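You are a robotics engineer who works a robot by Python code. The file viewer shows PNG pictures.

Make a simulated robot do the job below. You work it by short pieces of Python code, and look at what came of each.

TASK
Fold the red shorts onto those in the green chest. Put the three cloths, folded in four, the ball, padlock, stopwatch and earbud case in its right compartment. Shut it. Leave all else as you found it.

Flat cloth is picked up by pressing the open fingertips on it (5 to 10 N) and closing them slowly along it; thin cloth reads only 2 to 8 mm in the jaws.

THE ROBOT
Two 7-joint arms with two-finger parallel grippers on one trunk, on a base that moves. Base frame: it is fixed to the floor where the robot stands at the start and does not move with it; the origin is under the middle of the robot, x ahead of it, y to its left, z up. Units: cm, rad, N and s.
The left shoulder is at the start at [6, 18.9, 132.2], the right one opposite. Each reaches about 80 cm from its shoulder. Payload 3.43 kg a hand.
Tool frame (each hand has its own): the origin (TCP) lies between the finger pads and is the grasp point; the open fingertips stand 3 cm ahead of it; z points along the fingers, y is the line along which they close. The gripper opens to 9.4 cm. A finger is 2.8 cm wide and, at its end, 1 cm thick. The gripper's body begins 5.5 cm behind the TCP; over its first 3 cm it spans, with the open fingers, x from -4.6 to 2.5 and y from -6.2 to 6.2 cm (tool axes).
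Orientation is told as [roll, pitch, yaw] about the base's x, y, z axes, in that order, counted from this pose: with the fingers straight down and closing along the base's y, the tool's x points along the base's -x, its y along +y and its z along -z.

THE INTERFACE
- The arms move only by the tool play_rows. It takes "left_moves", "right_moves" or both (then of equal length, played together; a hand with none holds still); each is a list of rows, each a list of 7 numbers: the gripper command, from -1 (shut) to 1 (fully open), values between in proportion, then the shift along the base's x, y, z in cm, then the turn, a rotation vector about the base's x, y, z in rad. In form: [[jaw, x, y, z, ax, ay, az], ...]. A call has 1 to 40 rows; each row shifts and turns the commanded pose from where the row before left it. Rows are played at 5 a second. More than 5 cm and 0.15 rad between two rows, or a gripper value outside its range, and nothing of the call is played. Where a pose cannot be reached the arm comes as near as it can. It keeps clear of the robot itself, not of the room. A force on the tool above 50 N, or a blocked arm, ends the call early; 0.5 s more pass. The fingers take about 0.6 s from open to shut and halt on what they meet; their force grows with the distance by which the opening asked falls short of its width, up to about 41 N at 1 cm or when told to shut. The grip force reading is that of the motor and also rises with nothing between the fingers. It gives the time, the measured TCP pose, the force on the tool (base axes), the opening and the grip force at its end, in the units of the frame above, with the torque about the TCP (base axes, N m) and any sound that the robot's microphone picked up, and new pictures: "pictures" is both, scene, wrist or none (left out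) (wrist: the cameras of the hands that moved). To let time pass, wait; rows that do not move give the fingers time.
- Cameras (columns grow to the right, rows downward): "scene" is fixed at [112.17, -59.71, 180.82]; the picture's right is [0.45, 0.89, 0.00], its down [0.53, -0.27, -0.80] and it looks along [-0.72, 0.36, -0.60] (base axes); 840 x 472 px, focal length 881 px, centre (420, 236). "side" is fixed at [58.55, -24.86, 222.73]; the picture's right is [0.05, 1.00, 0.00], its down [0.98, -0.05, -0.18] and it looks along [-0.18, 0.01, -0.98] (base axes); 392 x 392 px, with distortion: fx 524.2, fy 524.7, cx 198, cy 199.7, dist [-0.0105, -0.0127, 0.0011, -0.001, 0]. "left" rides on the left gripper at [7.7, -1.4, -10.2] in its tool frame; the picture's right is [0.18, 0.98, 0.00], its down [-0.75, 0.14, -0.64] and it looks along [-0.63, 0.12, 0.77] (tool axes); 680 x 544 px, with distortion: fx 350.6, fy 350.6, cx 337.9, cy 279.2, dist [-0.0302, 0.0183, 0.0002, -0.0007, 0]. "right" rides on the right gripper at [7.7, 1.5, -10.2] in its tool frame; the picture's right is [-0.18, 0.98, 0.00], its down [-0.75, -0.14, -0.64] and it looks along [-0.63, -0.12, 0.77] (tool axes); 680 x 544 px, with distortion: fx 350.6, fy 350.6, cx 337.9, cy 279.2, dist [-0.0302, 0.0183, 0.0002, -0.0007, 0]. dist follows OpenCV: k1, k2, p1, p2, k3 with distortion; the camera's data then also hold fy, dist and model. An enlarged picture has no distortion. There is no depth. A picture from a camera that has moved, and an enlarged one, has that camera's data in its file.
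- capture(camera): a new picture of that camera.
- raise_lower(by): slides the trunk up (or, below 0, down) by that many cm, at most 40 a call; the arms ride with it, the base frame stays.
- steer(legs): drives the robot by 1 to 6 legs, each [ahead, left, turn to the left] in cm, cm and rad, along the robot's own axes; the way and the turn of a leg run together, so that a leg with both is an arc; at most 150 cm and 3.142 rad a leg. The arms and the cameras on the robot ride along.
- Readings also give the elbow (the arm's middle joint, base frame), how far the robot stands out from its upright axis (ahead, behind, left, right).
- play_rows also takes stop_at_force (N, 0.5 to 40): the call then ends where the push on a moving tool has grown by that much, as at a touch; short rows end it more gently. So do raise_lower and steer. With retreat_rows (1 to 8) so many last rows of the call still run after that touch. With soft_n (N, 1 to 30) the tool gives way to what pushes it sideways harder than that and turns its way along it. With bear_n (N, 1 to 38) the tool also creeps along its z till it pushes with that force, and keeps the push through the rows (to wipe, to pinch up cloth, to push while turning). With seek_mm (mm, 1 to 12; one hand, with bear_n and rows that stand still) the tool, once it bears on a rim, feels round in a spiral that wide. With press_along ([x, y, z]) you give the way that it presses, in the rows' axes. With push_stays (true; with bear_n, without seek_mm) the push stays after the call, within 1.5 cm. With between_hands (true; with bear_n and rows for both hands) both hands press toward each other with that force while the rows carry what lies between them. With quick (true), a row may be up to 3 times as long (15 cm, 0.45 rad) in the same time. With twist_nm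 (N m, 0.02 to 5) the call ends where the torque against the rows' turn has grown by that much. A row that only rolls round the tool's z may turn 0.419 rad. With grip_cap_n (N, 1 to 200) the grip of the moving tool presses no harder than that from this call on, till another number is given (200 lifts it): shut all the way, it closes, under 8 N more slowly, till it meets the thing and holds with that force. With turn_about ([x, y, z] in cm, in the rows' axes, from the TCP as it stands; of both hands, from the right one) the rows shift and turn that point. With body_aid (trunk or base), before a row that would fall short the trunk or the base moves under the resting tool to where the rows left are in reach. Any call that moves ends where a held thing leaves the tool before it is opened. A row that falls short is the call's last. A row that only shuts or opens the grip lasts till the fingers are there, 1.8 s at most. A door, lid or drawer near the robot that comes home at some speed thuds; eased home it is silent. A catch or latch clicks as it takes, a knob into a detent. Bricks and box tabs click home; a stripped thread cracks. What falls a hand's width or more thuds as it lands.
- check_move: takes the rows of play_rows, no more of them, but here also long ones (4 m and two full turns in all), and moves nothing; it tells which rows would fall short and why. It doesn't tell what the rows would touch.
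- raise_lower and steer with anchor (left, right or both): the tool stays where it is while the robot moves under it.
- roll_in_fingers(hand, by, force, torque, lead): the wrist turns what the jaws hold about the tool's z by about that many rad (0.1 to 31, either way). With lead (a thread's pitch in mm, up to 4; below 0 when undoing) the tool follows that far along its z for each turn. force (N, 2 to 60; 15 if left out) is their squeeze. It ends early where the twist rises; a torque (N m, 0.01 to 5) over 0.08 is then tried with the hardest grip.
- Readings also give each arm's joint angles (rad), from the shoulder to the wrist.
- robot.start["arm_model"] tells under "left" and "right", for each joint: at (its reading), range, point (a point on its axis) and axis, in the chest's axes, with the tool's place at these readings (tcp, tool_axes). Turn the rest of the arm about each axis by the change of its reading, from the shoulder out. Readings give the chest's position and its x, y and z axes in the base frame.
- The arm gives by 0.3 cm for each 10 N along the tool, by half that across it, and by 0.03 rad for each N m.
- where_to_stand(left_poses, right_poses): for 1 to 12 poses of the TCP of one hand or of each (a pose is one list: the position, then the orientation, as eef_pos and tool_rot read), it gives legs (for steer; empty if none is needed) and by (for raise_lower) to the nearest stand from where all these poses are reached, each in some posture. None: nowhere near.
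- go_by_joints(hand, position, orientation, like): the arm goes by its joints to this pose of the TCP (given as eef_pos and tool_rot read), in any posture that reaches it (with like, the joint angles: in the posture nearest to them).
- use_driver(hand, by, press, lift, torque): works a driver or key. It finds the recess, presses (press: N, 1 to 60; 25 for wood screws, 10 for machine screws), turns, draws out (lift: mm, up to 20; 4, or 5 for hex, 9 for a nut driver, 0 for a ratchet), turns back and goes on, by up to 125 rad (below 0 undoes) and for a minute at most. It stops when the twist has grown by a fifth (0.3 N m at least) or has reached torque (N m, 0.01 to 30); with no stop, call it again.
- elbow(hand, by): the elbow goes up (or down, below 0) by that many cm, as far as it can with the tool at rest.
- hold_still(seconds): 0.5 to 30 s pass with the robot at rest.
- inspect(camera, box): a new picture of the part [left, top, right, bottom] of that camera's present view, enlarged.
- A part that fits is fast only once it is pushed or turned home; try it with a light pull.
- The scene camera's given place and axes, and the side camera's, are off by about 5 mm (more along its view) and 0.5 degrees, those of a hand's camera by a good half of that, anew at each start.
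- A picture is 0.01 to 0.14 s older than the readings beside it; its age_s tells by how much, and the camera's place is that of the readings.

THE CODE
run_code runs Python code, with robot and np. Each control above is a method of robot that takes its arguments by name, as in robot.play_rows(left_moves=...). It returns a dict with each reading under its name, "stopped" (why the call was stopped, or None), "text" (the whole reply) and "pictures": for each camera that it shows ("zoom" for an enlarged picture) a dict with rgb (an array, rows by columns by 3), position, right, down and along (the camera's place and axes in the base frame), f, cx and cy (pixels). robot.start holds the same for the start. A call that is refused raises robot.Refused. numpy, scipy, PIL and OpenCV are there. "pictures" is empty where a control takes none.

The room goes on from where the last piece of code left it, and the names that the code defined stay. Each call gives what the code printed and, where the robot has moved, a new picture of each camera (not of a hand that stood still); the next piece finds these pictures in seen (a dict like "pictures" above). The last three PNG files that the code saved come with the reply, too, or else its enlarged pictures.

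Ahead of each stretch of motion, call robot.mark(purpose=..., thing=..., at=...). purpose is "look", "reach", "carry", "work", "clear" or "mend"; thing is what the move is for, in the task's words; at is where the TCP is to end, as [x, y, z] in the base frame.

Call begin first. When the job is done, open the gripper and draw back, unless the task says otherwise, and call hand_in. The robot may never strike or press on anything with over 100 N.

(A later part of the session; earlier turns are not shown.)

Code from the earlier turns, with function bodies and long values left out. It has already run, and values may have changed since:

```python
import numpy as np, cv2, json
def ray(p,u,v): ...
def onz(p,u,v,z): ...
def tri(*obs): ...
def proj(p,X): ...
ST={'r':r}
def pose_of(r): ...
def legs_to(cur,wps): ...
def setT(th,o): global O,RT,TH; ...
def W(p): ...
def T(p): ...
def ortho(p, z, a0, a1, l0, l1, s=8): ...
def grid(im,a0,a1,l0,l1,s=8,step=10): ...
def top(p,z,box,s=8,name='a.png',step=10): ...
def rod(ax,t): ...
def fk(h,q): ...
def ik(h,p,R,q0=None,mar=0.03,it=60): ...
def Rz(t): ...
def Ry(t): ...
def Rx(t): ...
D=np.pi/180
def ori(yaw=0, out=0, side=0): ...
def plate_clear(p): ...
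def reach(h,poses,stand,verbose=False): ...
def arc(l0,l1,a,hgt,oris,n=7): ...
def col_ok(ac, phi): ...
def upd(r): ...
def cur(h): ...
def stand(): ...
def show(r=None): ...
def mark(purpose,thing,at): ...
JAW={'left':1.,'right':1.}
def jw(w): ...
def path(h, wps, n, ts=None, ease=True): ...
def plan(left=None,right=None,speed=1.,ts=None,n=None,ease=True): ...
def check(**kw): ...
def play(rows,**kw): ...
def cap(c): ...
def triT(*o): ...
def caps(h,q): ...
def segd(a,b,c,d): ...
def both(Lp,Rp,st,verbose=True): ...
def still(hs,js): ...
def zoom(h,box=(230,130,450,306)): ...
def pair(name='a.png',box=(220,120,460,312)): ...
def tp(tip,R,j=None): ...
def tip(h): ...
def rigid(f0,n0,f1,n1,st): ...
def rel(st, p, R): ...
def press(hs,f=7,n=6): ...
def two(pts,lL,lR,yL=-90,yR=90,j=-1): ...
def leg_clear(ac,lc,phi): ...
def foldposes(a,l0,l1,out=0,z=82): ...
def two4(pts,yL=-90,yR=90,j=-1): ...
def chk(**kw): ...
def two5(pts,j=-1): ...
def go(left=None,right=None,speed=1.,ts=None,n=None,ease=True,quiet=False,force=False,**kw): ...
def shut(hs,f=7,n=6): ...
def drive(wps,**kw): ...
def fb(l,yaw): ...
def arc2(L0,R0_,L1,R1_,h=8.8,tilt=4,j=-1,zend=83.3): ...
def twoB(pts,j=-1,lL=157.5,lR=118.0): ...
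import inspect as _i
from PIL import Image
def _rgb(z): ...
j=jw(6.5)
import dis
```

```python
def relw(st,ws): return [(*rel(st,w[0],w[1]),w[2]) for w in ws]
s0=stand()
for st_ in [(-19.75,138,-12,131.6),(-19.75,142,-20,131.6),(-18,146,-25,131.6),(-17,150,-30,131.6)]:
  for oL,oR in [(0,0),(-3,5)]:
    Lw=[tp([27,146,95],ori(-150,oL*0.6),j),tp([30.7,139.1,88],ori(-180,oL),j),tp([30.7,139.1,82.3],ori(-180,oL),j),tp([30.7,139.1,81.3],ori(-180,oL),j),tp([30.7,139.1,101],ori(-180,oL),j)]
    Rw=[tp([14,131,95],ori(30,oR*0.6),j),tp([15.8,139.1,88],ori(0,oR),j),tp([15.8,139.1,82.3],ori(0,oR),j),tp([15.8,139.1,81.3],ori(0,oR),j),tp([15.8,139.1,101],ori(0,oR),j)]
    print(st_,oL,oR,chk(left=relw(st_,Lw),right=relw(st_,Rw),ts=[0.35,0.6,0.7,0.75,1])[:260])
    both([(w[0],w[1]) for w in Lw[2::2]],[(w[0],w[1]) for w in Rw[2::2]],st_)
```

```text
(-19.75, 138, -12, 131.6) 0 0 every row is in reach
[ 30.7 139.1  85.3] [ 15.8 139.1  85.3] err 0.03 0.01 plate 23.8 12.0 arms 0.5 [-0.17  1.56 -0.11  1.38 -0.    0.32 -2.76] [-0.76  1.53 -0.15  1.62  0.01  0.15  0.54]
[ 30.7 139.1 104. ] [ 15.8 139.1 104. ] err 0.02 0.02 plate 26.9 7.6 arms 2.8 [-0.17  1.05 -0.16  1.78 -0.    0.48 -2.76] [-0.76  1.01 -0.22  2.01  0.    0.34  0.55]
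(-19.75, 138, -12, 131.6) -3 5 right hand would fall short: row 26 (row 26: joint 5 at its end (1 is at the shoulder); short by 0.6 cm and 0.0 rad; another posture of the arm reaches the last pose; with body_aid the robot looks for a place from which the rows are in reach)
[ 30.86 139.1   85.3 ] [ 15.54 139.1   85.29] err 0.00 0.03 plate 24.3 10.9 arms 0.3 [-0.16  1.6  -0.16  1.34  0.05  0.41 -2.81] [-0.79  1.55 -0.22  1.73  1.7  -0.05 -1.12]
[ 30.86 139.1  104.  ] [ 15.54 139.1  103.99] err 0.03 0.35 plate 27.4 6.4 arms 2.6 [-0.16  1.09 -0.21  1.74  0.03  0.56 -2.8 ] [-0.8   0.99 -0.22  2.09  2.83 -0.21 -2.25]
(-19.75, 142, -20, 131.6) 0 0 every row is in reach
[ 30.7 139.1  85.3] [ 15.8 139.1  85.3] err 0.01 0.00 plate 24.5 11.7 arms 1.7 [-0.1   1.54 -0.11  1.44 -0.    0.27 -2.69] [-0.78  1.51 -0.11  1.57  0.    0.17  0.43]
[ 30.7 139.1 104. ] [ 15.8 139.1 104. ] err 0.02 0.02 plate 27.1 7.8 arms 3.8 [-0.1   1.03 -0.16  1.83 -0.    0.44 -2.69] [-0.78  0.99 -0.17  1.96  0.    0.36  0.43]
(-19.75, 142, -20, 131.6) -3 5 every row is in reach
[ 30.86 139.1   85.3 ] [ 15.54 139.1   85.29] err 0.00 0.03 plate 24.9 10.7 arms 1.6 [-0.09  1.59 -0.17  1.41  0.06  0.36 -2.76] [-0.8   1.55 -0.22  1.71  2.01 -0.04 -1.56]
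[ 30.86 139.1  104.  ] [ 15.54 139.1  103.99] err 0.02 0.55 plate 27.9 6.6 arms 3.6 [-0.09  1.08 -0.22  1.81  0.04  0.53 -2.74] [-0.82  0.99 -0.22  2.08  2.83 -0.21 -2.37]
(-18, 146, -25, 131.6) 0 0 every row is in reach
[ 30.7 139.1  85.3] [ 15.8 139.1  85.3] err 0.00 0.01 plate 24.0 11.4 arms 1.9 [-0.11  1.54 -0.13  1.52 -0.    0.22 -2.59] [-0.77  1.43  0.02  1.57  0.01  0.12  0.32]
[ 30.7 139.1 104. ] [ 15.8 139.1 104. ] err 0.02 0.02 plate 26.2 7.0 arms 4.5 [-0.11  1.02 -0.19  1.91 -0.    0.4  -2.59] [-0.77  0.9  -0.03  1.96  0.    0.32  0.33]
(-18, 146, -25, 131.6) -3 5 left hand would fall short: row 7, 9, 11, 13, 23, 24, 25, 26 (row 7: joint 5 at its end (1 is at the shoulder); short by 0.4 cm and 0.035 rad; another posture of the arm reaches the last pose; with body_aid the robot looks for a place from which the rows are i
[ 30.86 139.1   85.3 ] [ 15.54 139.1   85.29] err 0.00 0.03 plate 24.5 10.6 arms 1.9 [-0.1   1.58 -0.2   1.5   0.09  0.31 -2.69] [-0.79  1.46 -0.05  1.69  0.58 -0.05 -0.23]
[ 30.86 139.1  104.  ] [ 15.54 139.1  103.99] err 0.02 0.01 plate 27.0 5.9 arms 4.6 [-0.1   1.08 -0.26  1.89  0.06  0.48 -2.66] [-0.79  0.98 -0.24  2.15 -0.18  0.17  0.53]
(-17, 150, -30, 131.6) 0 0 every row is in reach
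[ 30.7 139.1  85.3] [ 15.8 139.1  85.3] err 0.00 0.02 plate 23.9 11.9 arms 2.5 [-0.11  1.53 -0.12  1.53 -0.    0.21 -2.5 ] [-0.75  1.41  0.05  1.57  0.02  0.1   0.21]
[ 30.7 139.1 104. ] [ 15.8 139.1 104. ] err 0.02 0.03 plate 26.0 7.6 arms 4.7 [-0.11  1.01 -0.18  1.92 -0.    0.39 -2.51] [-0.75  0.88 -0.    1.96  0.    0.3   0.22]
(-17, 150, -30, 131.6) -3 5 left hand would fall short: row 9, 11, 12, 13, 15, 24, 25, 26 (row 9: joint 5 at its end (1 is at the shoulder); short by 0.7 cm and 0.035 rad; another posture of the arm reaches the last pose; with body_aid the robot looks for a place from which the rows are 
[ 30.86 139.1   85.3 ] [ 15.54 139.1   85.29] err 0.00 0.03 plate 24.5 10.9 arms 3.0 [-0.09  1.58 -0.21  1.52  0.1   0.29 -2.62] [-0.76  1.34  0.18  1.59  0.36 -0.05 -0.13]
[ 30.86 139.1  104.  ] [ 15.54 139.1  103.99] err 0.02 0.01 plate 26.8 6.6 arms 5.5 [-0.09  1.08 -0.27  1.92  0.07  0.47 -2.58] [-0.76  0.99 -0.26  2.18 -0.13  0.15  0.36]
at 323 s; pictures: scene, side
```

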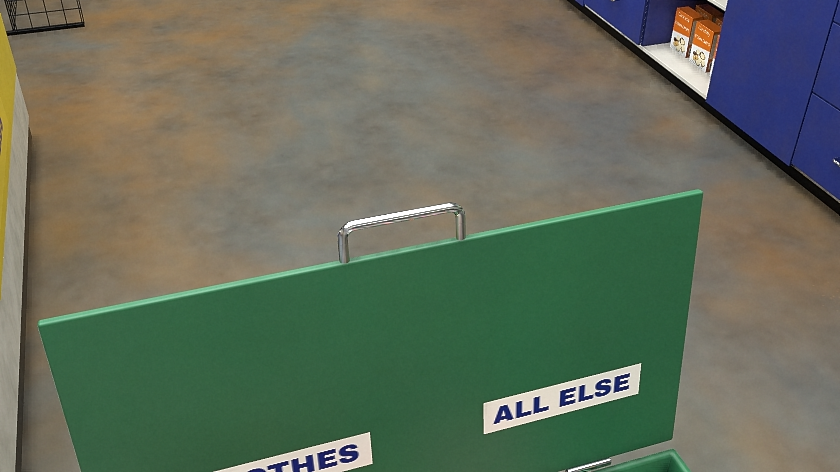

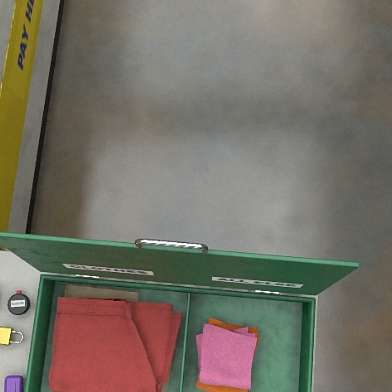

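```python
print([round(leg_clear(-20.5,138,p),1) for p in (0,-5,-10,-15)])
mark('reach','blue cloth',[30.7,139.1,91])
drive([(-20.5,138,-15)])
j=jw(6.5)
Lw=[tp([28,145,94],ori(-152,0),j),tp([30.7,139.1,88],ori(-180,0),j)]
Rw=[tp([13.5,130,94],ori(28,0),j),tp([15.8,139.1,88],ori(0,0),j)]
print(chk(left=Lw,right=Rw))
r=go(left=Lw,right=Rw)
top(cap('left'),82,(0,50,110,170),12,'/tmp/a.png',5)
top(cap('right'),82,(0,50,110,170),12,'/tmp/b.png',5)
```

```text
[np.float64(7.0), np.float64(9.1), np.float64(11.0), np.float64(12.6)]
t 324.8 stopped None stand [-20.16 137.92 -15.1  131.52]
  left [ 19.76 145.57  98.95] dir [-0. -0. -1.] y [ 0.9  -0.43 -0.  ] w 3.63 grip 0.0 F [ 0.04  0.41 -0.4 ] q [-0.03  0.82  0.27  2.06 -0.09 -0.01 -1.63]
  right [  7.1  111.68  98.97] dir [ 0.  0. -1.] y [-0.9   0.43  0.  ] w 3.63 grip 0.0 F [-0.49  0.64 -0.2 ] q [-0.03  0.62  0.59  1.99 -0.02 -0.07 -1.34]
  > stops so far: 1
every row is in reach
t 328.1 stopped None stand [-20.16 137.92 -15.1  131.58]
  left [ 30.76 139.1   91.05] dir [ 0. -0. -1.] y [-0. -1.  0.] w 6.48 grip 0.1 F [-0.34  0.26 -0.3 ] q [-0.1   1.27  0.07  1.5   0.01  0.3  -2.78]
  right [ 15.86 139.06  90.93] dir [-0.  0. -1.] y [-0.  1.  0.] w 6.45 grip 0.1 F [-0.72  0.1  -0.3 ] q [-0.8   1.22  0.14  1.55  0.    0.23  0.53]
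  > left joints allow a turn about the tool's z of: [0.175, -5.76]
  > right joints allow a turn about the tool's z of: [2.443, -3.491]
  > stops so far: 1
at 328 s; pictures: scene, right, left, side, a.png, b.png
```

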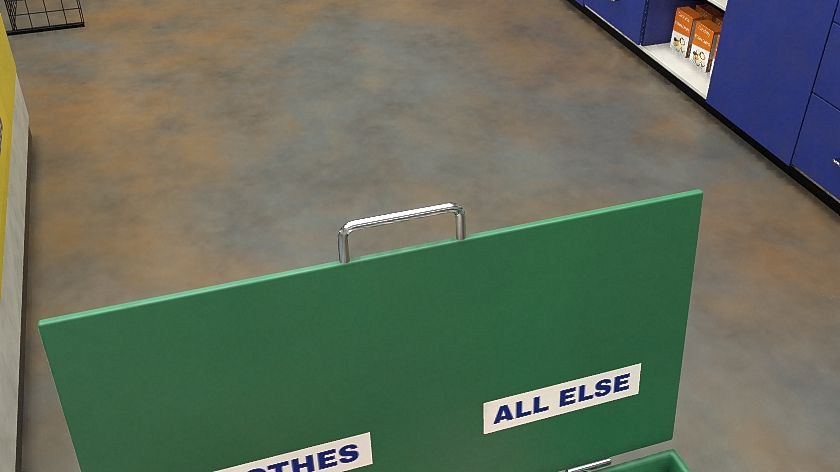

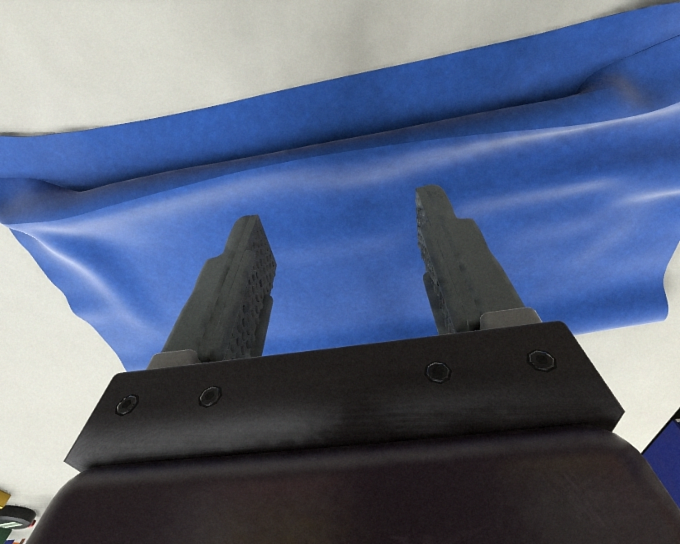

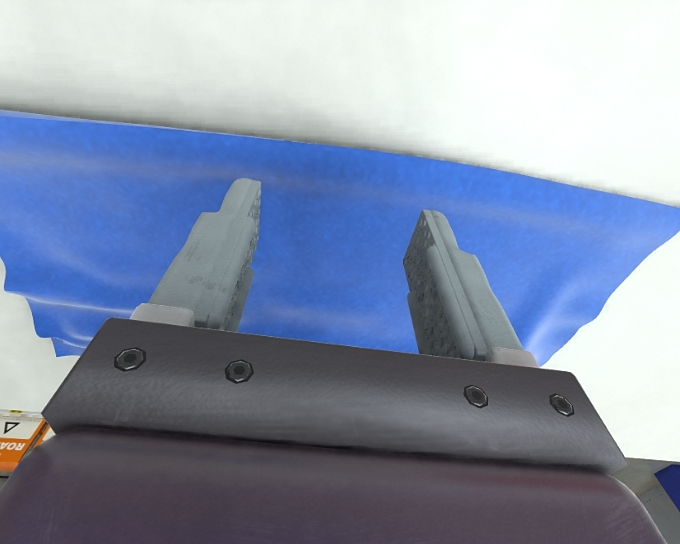

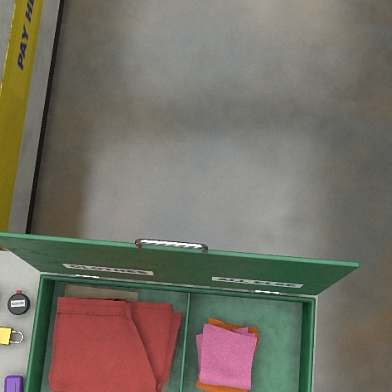

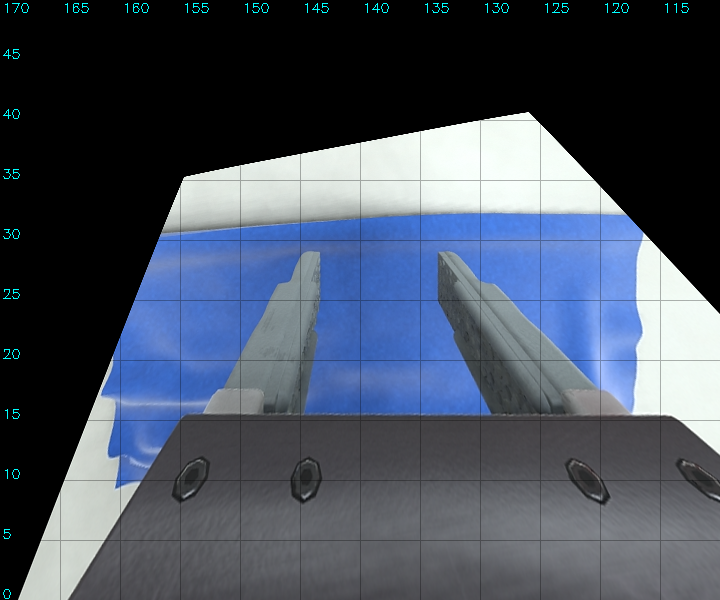

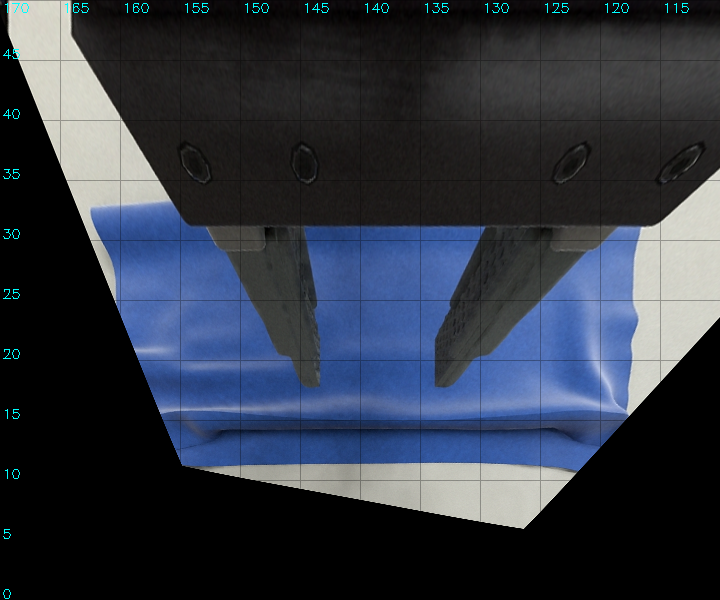

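```python
mark('reach','blue cloth',[30.3,139.0,85])
r=go(left=[([30.3,139.0,85.9],ori(-180,0),j)],right=[([16.0,139.0,85.9],ori(0,0),j)],n=4,quiet=True)
r=press(['left','right'],7,5); show()
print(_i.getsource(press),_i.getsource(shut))
```

```text
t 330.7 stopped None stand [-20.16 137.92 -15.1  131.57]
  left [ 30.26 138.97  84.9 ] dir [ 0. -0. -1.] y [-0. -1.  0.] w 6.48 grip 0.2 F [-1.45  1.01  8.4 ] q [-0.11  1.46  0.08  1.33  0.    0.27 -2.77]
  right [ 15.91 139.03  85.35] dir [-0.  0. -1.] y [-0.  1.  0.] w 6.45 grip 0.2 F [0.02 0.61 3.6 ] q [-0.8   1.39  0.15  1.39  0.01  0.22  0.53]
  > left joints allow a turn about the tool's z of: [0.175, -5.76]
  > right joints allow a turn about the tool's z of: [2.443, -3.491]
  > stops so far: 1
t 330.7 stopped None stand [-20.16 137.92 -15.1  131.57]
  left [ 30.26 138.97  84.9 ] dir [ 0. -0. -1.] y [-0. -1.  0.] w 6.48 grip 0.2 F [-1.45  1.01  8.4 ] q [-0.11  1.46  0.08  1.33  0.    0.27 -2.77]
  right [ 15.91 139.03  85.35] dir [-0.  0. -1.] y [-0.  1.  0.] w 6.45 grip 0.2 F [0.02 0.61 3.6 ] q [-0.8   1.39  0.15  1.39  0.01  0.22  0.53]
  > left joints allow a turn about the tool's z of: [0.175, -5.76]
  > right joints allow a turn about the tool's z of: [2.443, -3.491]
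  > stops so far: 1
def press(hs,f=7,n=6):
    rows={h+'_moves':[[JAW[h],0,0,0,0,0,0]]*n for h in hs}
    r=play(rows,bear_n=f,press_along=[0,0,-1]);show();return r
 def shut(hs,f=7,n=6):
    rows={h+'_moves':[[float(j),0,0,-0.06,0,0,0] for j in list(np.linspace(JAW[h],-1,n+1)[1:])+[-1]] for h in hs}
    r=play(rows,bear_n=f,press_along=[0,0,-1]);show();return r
at 331 s; pictures: scene, right, left, side
```

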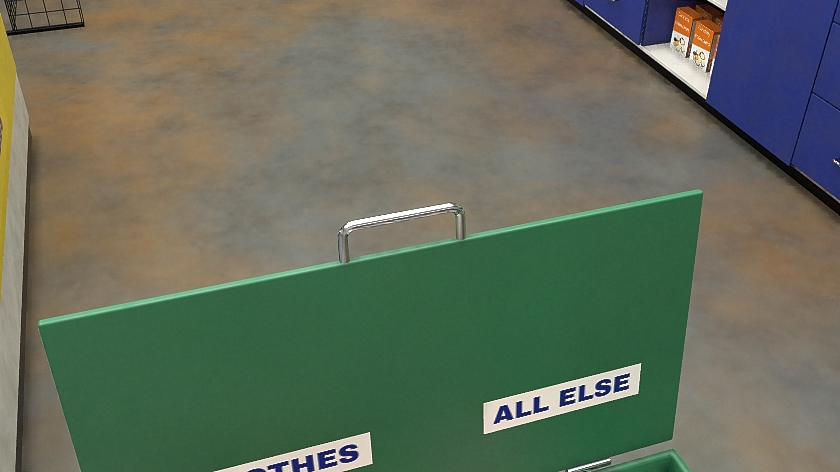

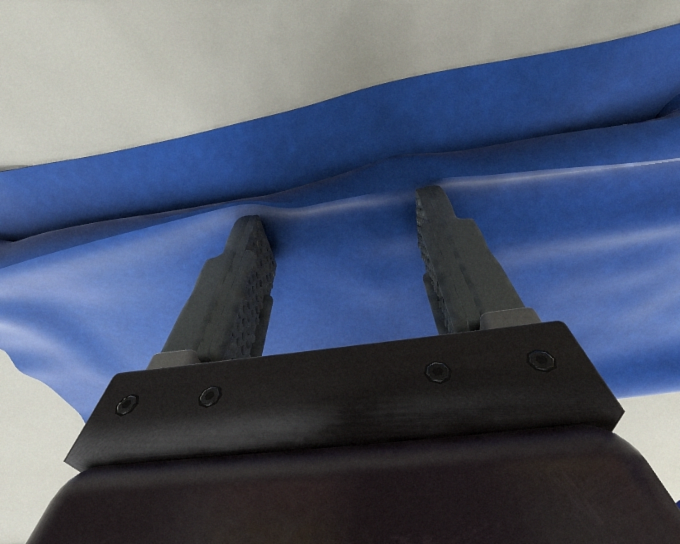

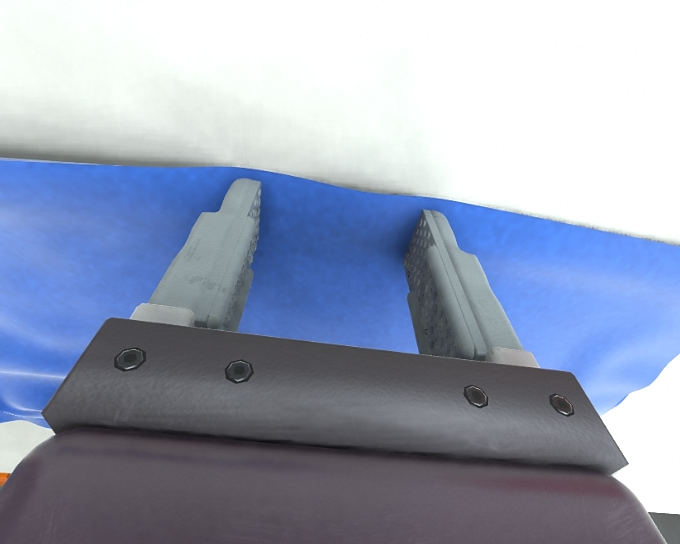

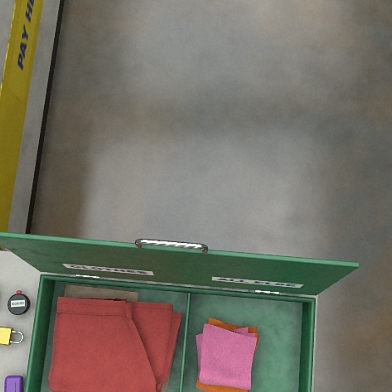

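```python
mark('work','blue cloth',[30.3,139.0,85])
js=[j]*3+list(np.linspace(j,-1,7)[1:])+[-1]
rows={h+'_moves':[[float(x),0,0,(-0.06 if i>=3 else 0),0,0,0] for i,x in enumerate(js)] for h in ('left','right')}
r=play(rows,bear_n=7,press_along=[0,0,-1]);show()
pair('/tmp/a.png',(190,90,490,330))
```

```text
t 347.9 stopped None stand [-20.16 137.91 -15.1  131.55]
  left [ 30.3  138.91  84.89] dir [-0.  0. -1.] y [-0. -1. -0.] w 0.45 grip 9.6 F [-1.9  -0.87  7.1 ] q [-0.11  1.46  0.08  1.32  0.01  0.29 -2.77]
  right [ 15.96 139.05  84.99] dir [-0. -0. -1.] y [ 0.  1. -0.] w 0.36 grip 6.8 F [0.2  0.03 7.2 ] q [-0.8   1.41  0.14  1.37 -0.01  0.23  0.55]
  > left joints allow a turn about the tool's z of: [0.175, -5.76]
  > right joints allow a turn about the tool's z of: [2.443, -3.491]
  > stops so far: 1
at 348 s; pictures: scene, right, left, side, a.png
```

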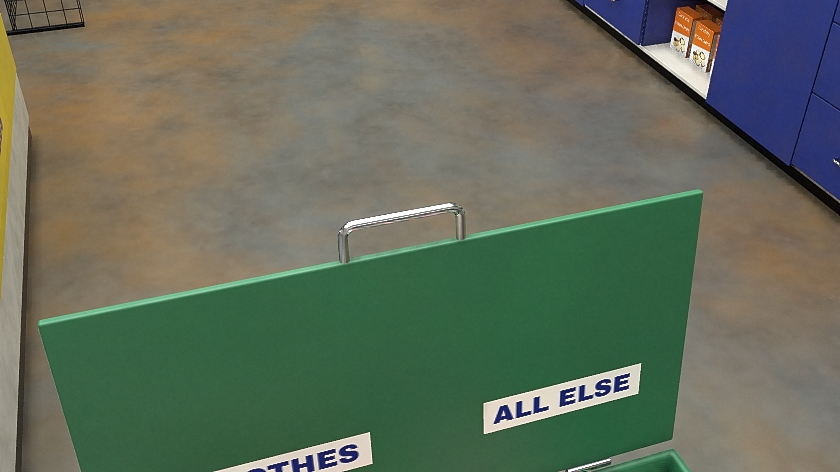

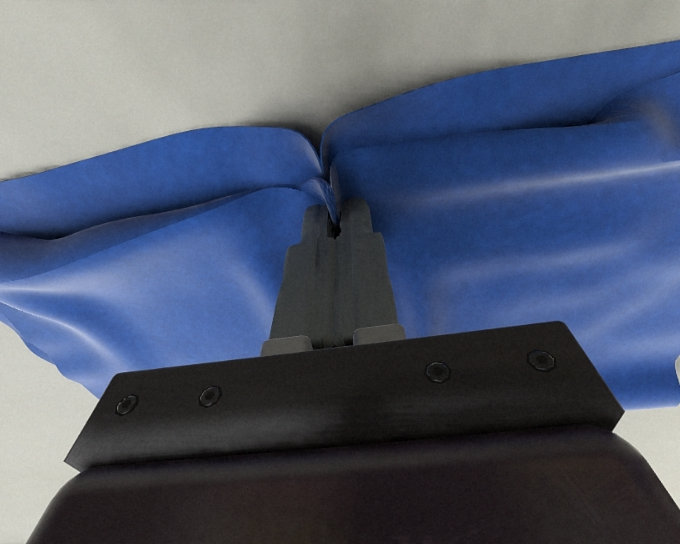

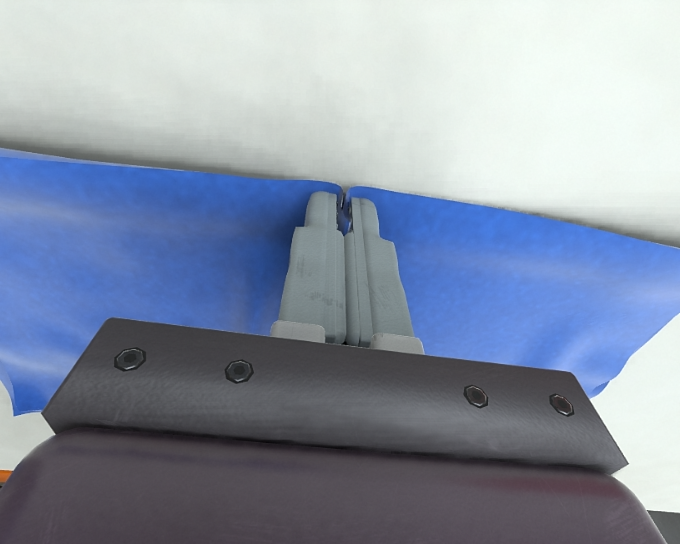

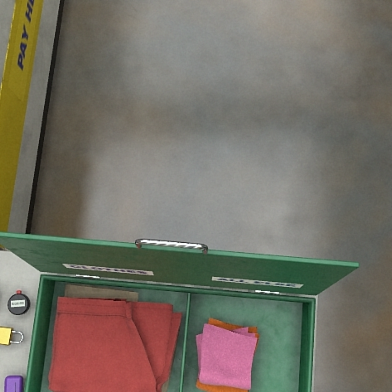

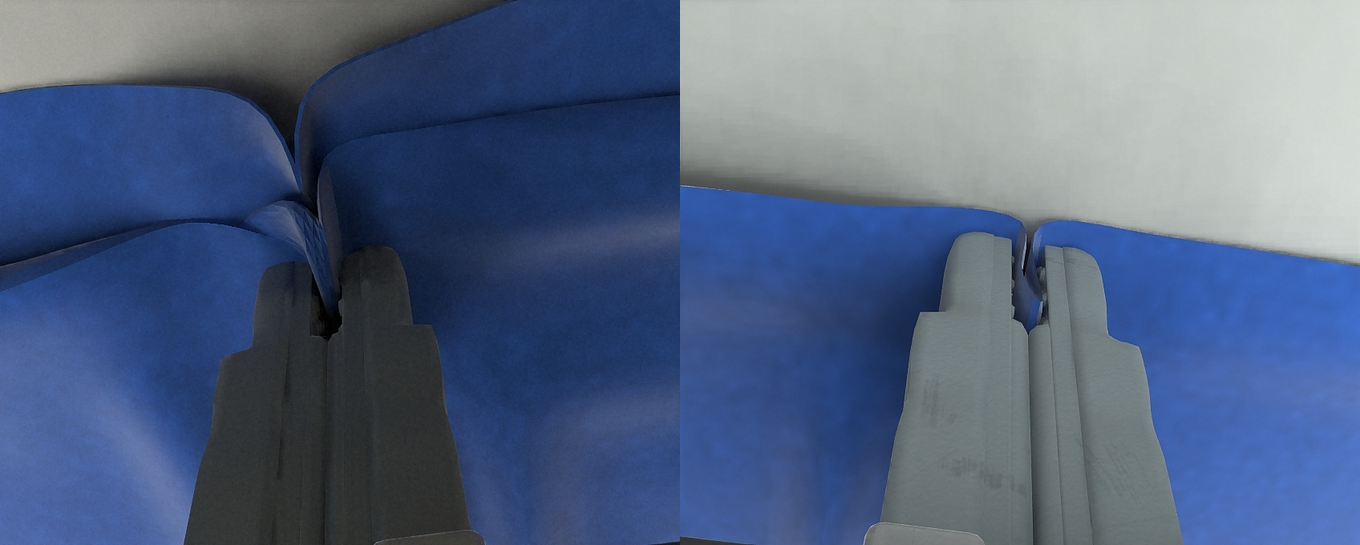

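```python
mark('work','blue cloth',[30.5,139.0,106])
Lw=[([30.3,138.95,85.6],ori(-180,0),-1),tp([30.5,139.0,103],ori(-180,0),-1)]
Rw=[([15.96,139.05,85.7],ori(0,0),-1),tp([15.8,139.0,103],ori(0,0),-1)]
print(chk(left=Lw,right=Rw,ts=[0.2,1],n=14))
r=go(left=Lw,right=Rw,ts=[0.2,1],n=14)
```

```text
every row is in reach
t 351.2 stopped None stand [-20.16 137.91 -15.1  131.57]
  left [ 30.35 139.06 105.67] dir [ 0.  0. -1.] y [-0. -1. -0.] w 0.45 grip 9.4 F [-2.53  0.05 -1.2 ] q [-0.11  0.86  0.07  1.73 -0.01  0.48 -2.76]
  right [ 15.8  138.98 105.69] dir [ 0.01 -0.   -1.  ] y [ 0.  1. -0.] w 0.36 grip 6.1 F [ 1.46  0.4  -0.2 ] q [-0.81  0.8   0.13  1.78 -0.01  0.42  0.55]
  > left joints allow a turn about the tool's z of: [0.175, -5.76]
  > right joints allow a turn about the tool's z of: [2.443, -3.491]
  > stops so far: 1
at 351 s; pictures: scene, right, left, side
```

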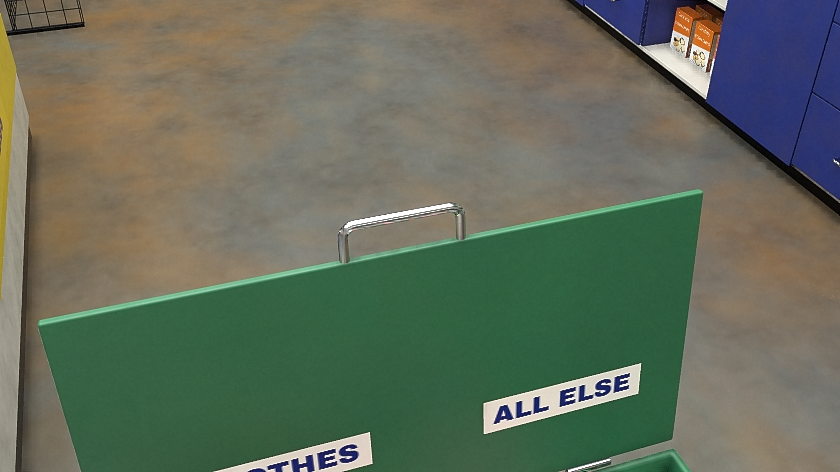

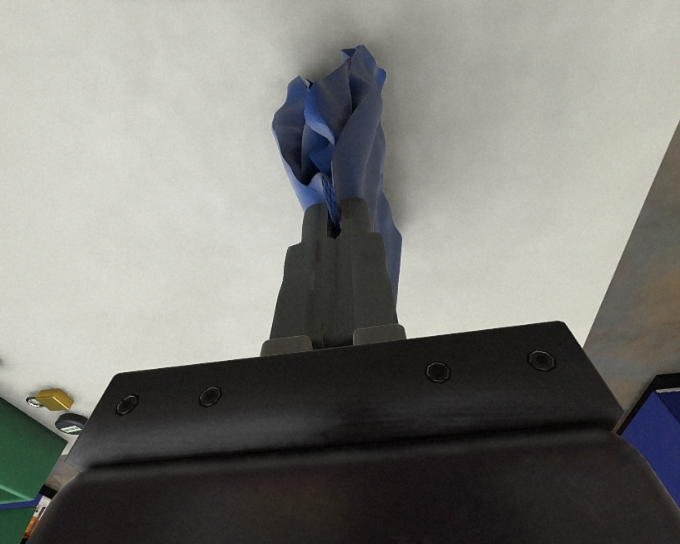

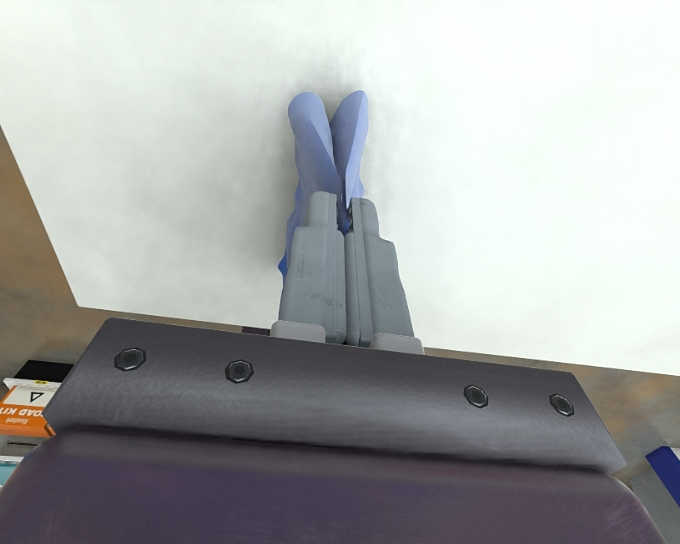

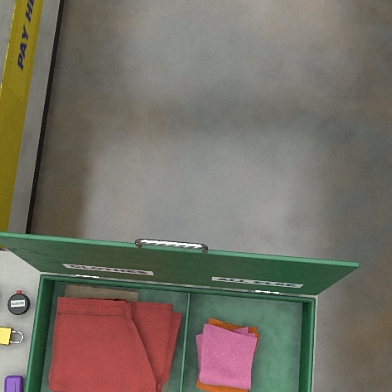

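```python
print(JAW, ST['r']['text'][-600:])
s=stand(); stC=(-6,36,0,s[3])
pL,pR=tip('left'),tip('right'); c0=(pL+pR)/2; dist=np.linalg.norm((pL-pR)[:2]); print(c0,dist)
def pairw(c,ang,out,half=7.2):
    # ang: direction from right hand to left hand, deg in table frame (0 = +a, 90 = +l); out: tilt of fingertips toward ang-90
    u=Rz(ang*D)@[1,0,0]; M=Rz((ang-90)*D)
    return tp(np.array(c)+half*u,M@ori(-90,out),-1), tp(np.array(c)-half*u,M@ori(90,out),-1)
def carry(xr,yr,zt,out,N=5):
    c1=np.r_[Rz(s[2]*D)[:2,:2]@[xr,yr]+s[:2],zt]
    Lw=[];Rw=[]
    for t in np.linspace(0,1,N+1)[1:]:
        a_,b_=pairw(c0+(c1-c0)*t,(90+s[2])*t,out*t); Lw.append(a_);Rw.append(b_)
    return Lw,Rw
for xr,yr,zt,out in [(50,-12.7,113,20),(52,-12.7,113,30),(48,-6,113,20),(50,0,113,20),(46,-12.7,113,10)]:
    Lw,Rw=carry(xr,yr,zt,out)
    print(xr,yr,zt,out,chk(left=Lw,right=Rw,ts=np.linspace(0,1,6)[1:])[:300])
    print(both([w[:2] for w in Lw],[w[:2] for w in Rw],tuple(s),verbose=False).round(1).T)
```

```text
{'left': -1.0, 'right': -1.0} -1.5, -0.2, -0.2]
right_moment: [0.06, 0.15, -0.03]
right_width: 0.36
right_grip_force: 6.1
right_joint angles: [-0.805, 0.798, 0.131, 1.784, -0.01, 0.422, 0.55]
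right_elbow: [108.89, -132.9, 149.42]
left joints allow a turn about the tool's z of: [0.175, -5.76]
right joints allow a turn about the tool's z of: [2.443, -3.491]
trunk travel left (down, up): [-88.8, 10.2]
robot x, y, heading: [131.0, -142.37, 2.74]
stands out: [58.0, 25.0, 26.0, 28.0]
chest position: [130.82, -142.43, 131.57]
chest axes: [[-0.9193, 0.3937, -0.0019], [-0.3937, -0.9193, -0.0008], [-0.002, 0.0, 1.0]]
stops so far: 1
[ 23.09 139.03 102.68] 14.539660795762448
50 -12.7 113 20 every row is in reach
[[ 0.   0.   0.   0.   0. ]
 [ 0.   0.   0.   0.   0. ]
 [27.4 26.8 24.9 23.  22.1]
 [10.2 14.1 17.5 20.7 25.3]
 [ 3.6  4.6  5.2  5.2  5.2]]
52 -12.7 113 30 every row is in reach
[[ 0.   0.   0.   0.   0. ]
 [ 0.   0.   0.   0.   0. ]
 [27.5 26.7 25.1 23.1 21.8]
 [10.3 14.1 17.6 20.7 24.8]
 [ 3.6  4.6  5.2  5.2  5.2]]
48 -6 113 20 every row is in reach
[[ 0.   0.   0.   0.   0. ]
 [ 0.   0.   0.   0.   0. ]
 [27.4 26.8 24.3 21.8 19.8]
 [ 9.8 13.  16.1 18.1 21.3]
 [ 3.6  4.6  5.2  5.2  5.2]]
50 0 113 20 every row is in reach
[[ 0.   0.   0.   0.   0. ]
 [ 0.   0.   0.   0.   0. ]
 [28.  27.8 26.3 24.1 22.3]
 [10.2 13.6 17.3 19.3 22.3]
 [ 3.5  4.3  5.   5.2  5.2]]
46 -12.7 113 10 every row is in reach
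[[ 0.   0.   0.   0.   0. ]
 [ 0.   0.   0.   0.   0. ]
 [27.  25.9 23.5 21.4 20.2]
 [ 9.6 13.3 16.3 19.2 23.4]
 [ 3.7  4.7  5.2  5.2  5.2]]
at 353 s; pictures: scene, side
```

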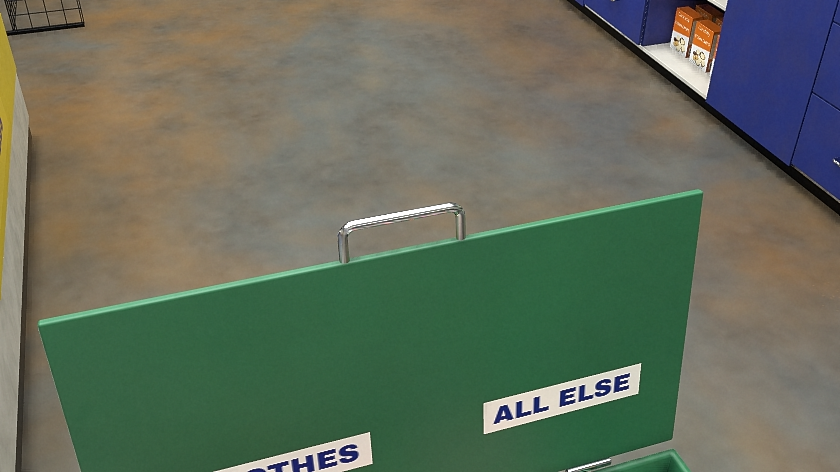

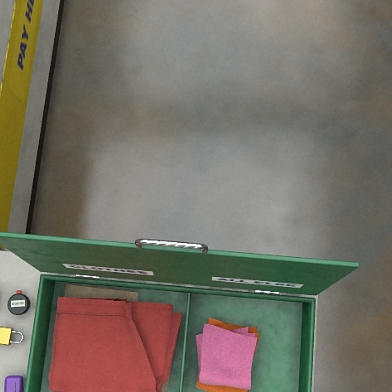

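```python
for zc in (131.5,127,123):
    pts=[(55,113,28),(63,111,32),(63,103,32),(54,95,26),(45.5,88.5,18)]
    Lw,Rw=two(pts,30.4,16.0)
    print(zc); print(both([w[:2] for w in Lw],[w[:2] for w in Rw],(-6,36,0,zc),verbose=False).round(1).T)
```

```text
131.5
[[ 0.   0.   0.   0.   0. ]
 [ 0.   0.   0.   0.   0. ]
 [26.6 26.2 23.9 20.8 17.6]
 [31.4 31.9 30.3 27.4 25. ]
 [ 5.2  5.2  5.2  5.2  5.2]]
127
[[ 0.   0.   0.   0.   0. ]
 [ 0.   0.   0.   0.   0. ]
 [28.3 27.5 25.2 22.  18.7]
 [32.6 33.  31.1 28.2 25.1]
 [ 5.2  5.2  5.2  5.2  5.2]]
123
[[ 0.   0.   0.   0.   0. ]
 [ 0.   0.   0.   0.   0. ]
 [29.8 28.7 26.4 23.3 20. ]
 [33.7 33.9 32.  28.8 24. ]
 [ 5.2  5.2  5.2  5.2  5.2]]
at 353 s; pictures: none, as the robot has not moved
```

```python
mark('carry','blue cloth',[46,30.4,116])
Lw,Rw=carry(53,-12.8,113.5,25)
r=go(left=Lw,right=Rw,ts=np.linspace(0,1,6)[1:],speed=0.75)
r=drive([(-6,36,0)])
```

```text
t 357.5 stopped None stand [-20.16 137.92 -15.1  131.55]
  left [ 28.44 118.8  116.2 ] dir [ 0.41 -0.11 -0.9 ] y [ 0.87 -0.24  0.43] w 0.42 grip 8.8 F [-1.04 -1.25 -1.3 ] q [-0.59  0.7   0.07  1.65 -0.62  0.43 -0.45]
  right [ 24.59 104.9  116.22] dir [ 0.4  -0.11 -0.91] y [-0.88  0.24 -0.42] w 0.33 grip 5.5 F [-0.39  1.36  0.1 ] q [ 0.03  0.63 -0.11  2.08  0.1   0.1  -1.7 ]
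  > left joints allow a turn about the tool's z of: [2.443, -3.491]
  > right joints allow a turn about the tool's z of: [4.712, -1.222]
  > stops so far: 1
t 363.4 stopped None stand [ -8.24  36.21  -1.64 131.54]
  left [ 43.88  28.91 116.21] dir [ 0.43 -0.01 -0.9 ] y [ 0.9  -0.02  0.43] w 0.42 grip 9.4 F [-0.75 -1.11 -1.4 ] q [-0.58  0.7   0.07  1.65 -0.62  0.42 -0.45]
  right [ 43.48  14.51 116.17] dir [ 0.42 -0.01 -0.91] y [-0.91  0.02 -0.42] w 0.33 grip 5.2 F [-0.8  0.7  0.1] q [ 0.03  0.63 -0.11  2.08  0.1   0.1  -1.7 ]
  > stops so far: 1
at 363 s; pictures: scene, right, left, side
```

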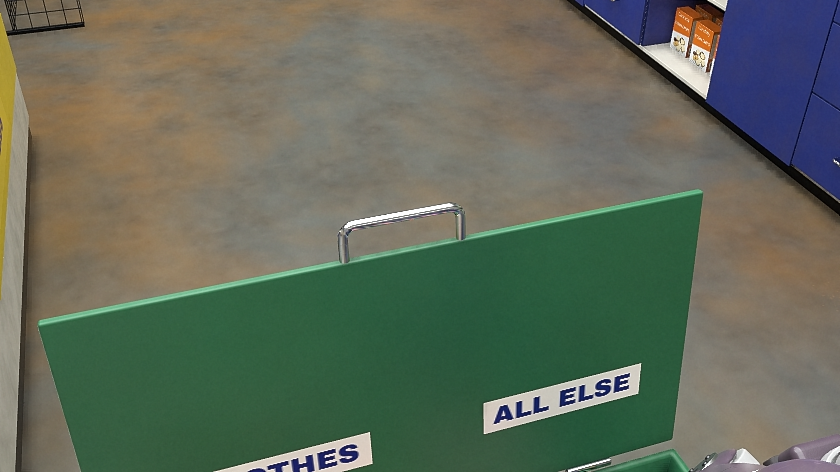

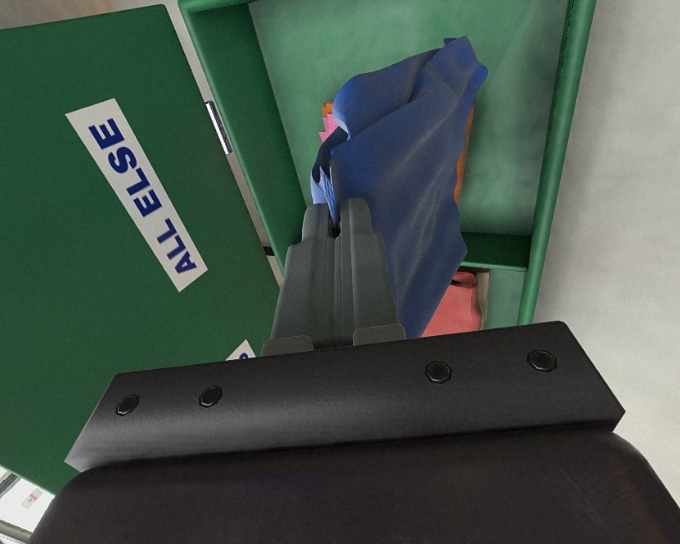

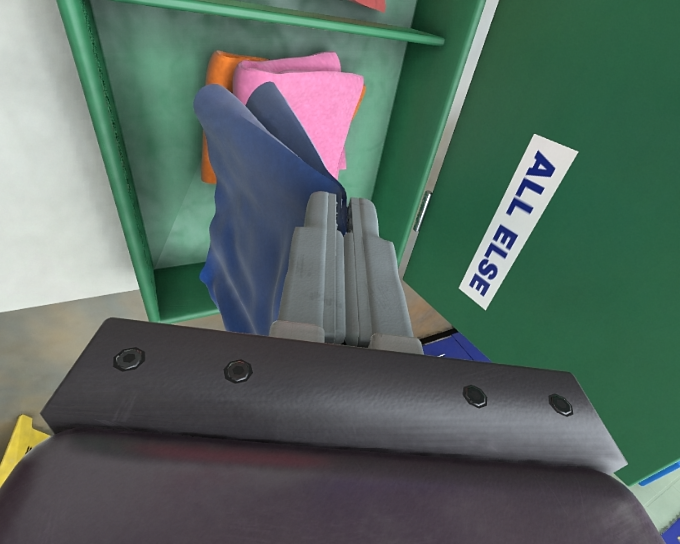

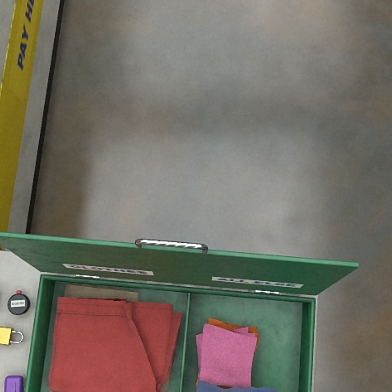

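```python
for o in (32,38,44):
    pts=[(54,112,(25+o)/2),(62.5,108,o),(62.5,103,o),(54,95,o-8),(45.5,88.5,o-16)]
    Lw,Rw=two(pts,30.2,15.8)
    print(o,chk(left=Lw,right=Rw)[:400])
```

```text
32 every row is in reach
38 every row is in reach
44 every row is in reach
at 364 s; pictures: scene, side
```

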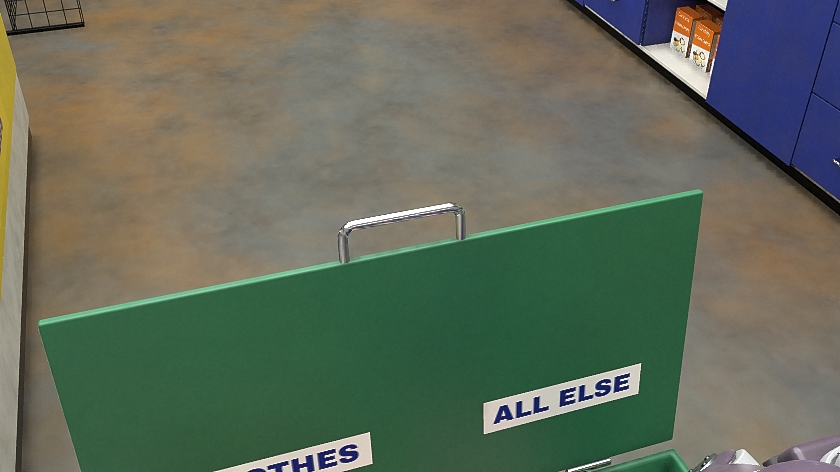

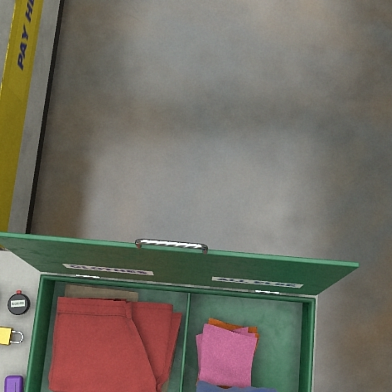

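```python
mark('carry','blue cloth',[61.4,30.2,112])
Lw,Rw=two([(55,113,29),(63,109.5,32)],30.2,15.8)
r=go(left=Lw,right=Rw,speed=0.6)
```

```text
t 366.6 stopped None stand [ -8.24  36.22  -1.52 131.54]
  left [ 61.38  30.26 112.04] dir [ 0.53 -0.   -0.85] y [ 0.85 -0.    0.53] w 0.42 grip 9.8 F [-0.67 -1.71 -1.4 ] q [-0.41  1.3  -0.12  0.85 -0.39  0.63 -0.87]
  right [ 61.36  15.92 112.1 ] dir [ 0.53 -0.   -0.85] y [-0.85 -0.   -0.53] w 0.33 grip 5.7 F [-0.66  1.83  0.1 ] q [-0.01  1.16 -0.2   1.3   0.02  0.33 -1.61]
  > left joints allow a turn about the tool's z of: [2.094, -3.84]
  > right joints allow a turn about the tool's z of: [4.538, -1.396]
  > stops so far: 1
at 367 s; pictures: scene, right, left, side
```

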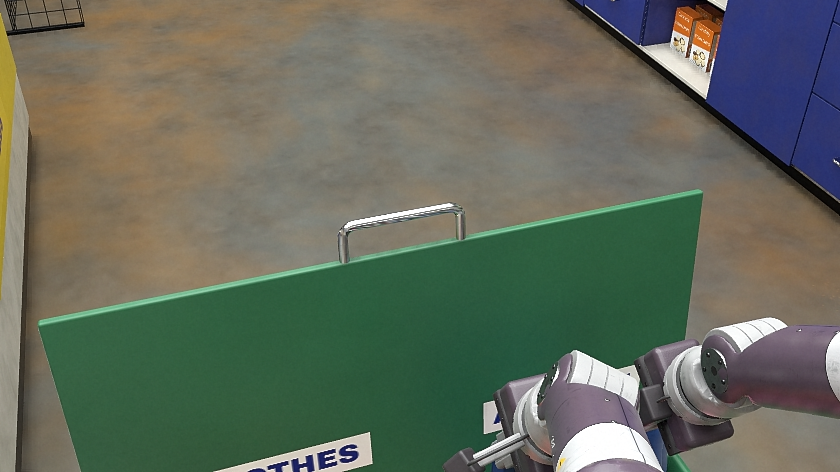

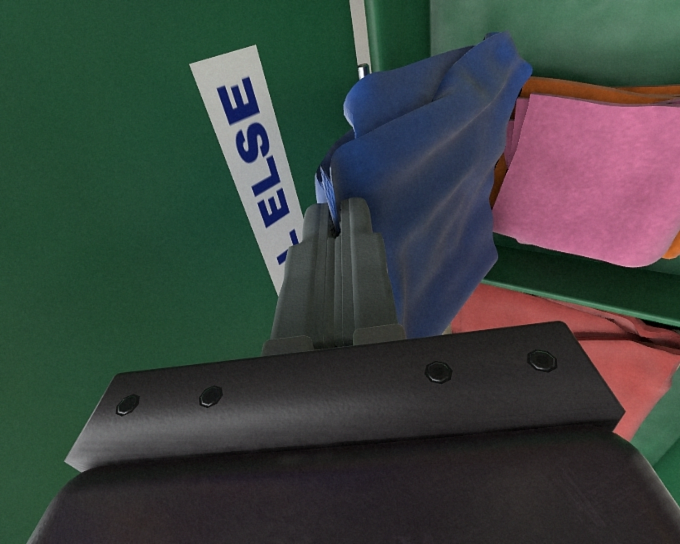

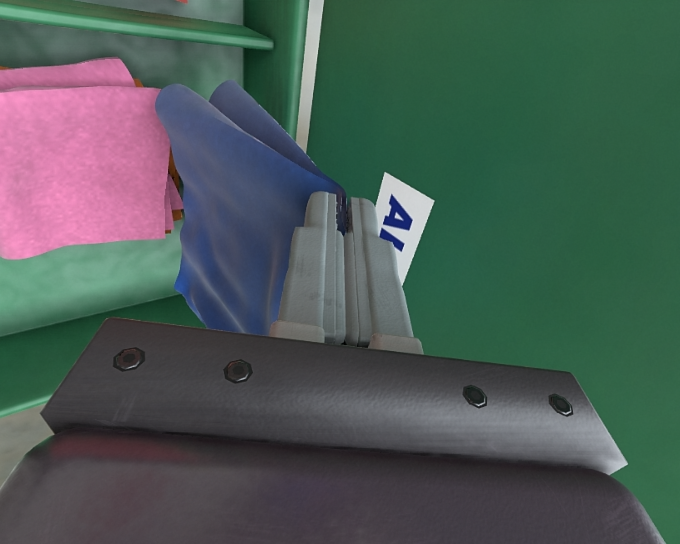

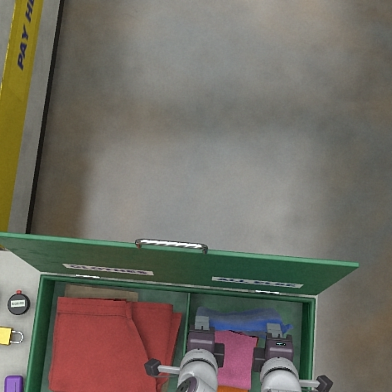

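```python
pl=cap('left'); pr=cap('right'); pz=robot.inspect(camera='side',box=[160,260,330,392])['pictures']['zoom']
Image.fromarray(np.hstack([pl['rgb'],pr['rgb']])).save('/tmp/a.png'); Image.fromarray(pz['rgb']).save('/tmp/b.png')
```

```text
at 367 s; pictures: a.png, b.png
```

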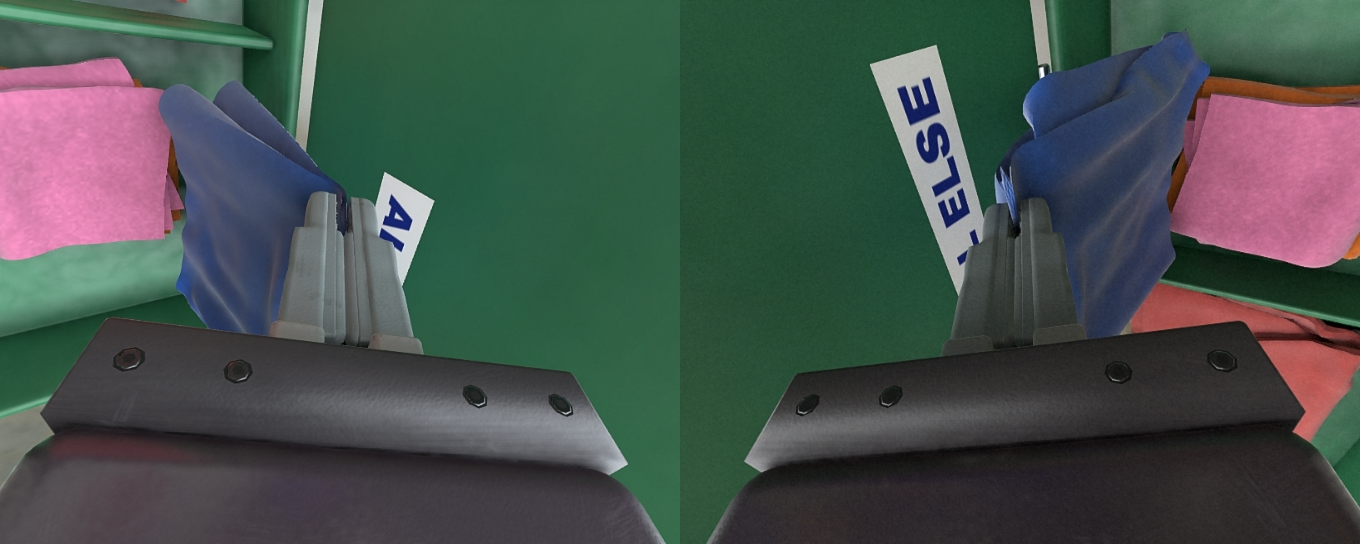

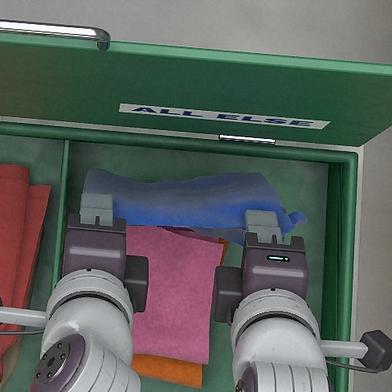

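```python
print('near half, left corner',triT((pl,165,92),(pr,497,260)))
print('near half, right corner',triT((pl,177,290),(pr,530,66)))
for nm,pp,uv in [('far half left',pl,(228,82)),('right tip',pr,(495,33)),('right tip2',pr,(530,66))]:
    print(nm,[np.round(T(onz(pp,*uv,z)),1) for z in (89,91,93)])
# pink/orange far corners
for nm,pp,uv,z in [('pink far left',pl,(160,88),87.3),('pink far right',pl,(166,238),87),('pink far right R',pr,(531,94),87.2),('pink far left R',pr,(492,226),87.2),('orange far right',pr,(523,78),85)]:
    print(nm,np.round(T(onz(pp,*uv,z)),1))
for uv in [(88,170),(262,175),(305,218)]:
    print(uv,[np.round(T(onz(pz,*uv,z)),1) for z in (91,106)])
```

```text
near half, left corner (array([59.45, 30.39, 91.52]), [0.28, 0.28])
near half, right corner (array([58.43, 13.82, 93.5 ]), [0.0, 0.0])
far half left [array([65. , 30.7, 89. ]), array([64.3, 31.1, 91. ]), array([63.7, 31.6, 93. ])]
right tip [array([61.6, 12.5, 89. ]), array([61.2, 12.3, 91. ]), array([60.7, 12. , 93. ])]
right tip2 [array([59. , 14.8, 89. ]), array([58.8, 14.3, 91. ]), array([58.5, 13.9, 93. ])]
pink far left [60.1 29.5 87.3]
pink far right [59.  15.3 87. ]
pink far right R [58.9 17.1 87.2]
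pink far left R [60.7 29.5 87.2]
orange far right [60.  16.4 85. ]
(88, 170) [array([65.4, 31.2, 91. ]), array([ 65.7,  31.2, 106. ])]
(262, 175) [array([66.6, 12.6, 91. ]), array([ 66.7,  14.7, 106. ])]
(305, 218) [array([62.5,  7.8, 91. ]), array([ 63.1,  10.5, 106. ])]
at 367 s; pictures: none, as the robot has not moved
```

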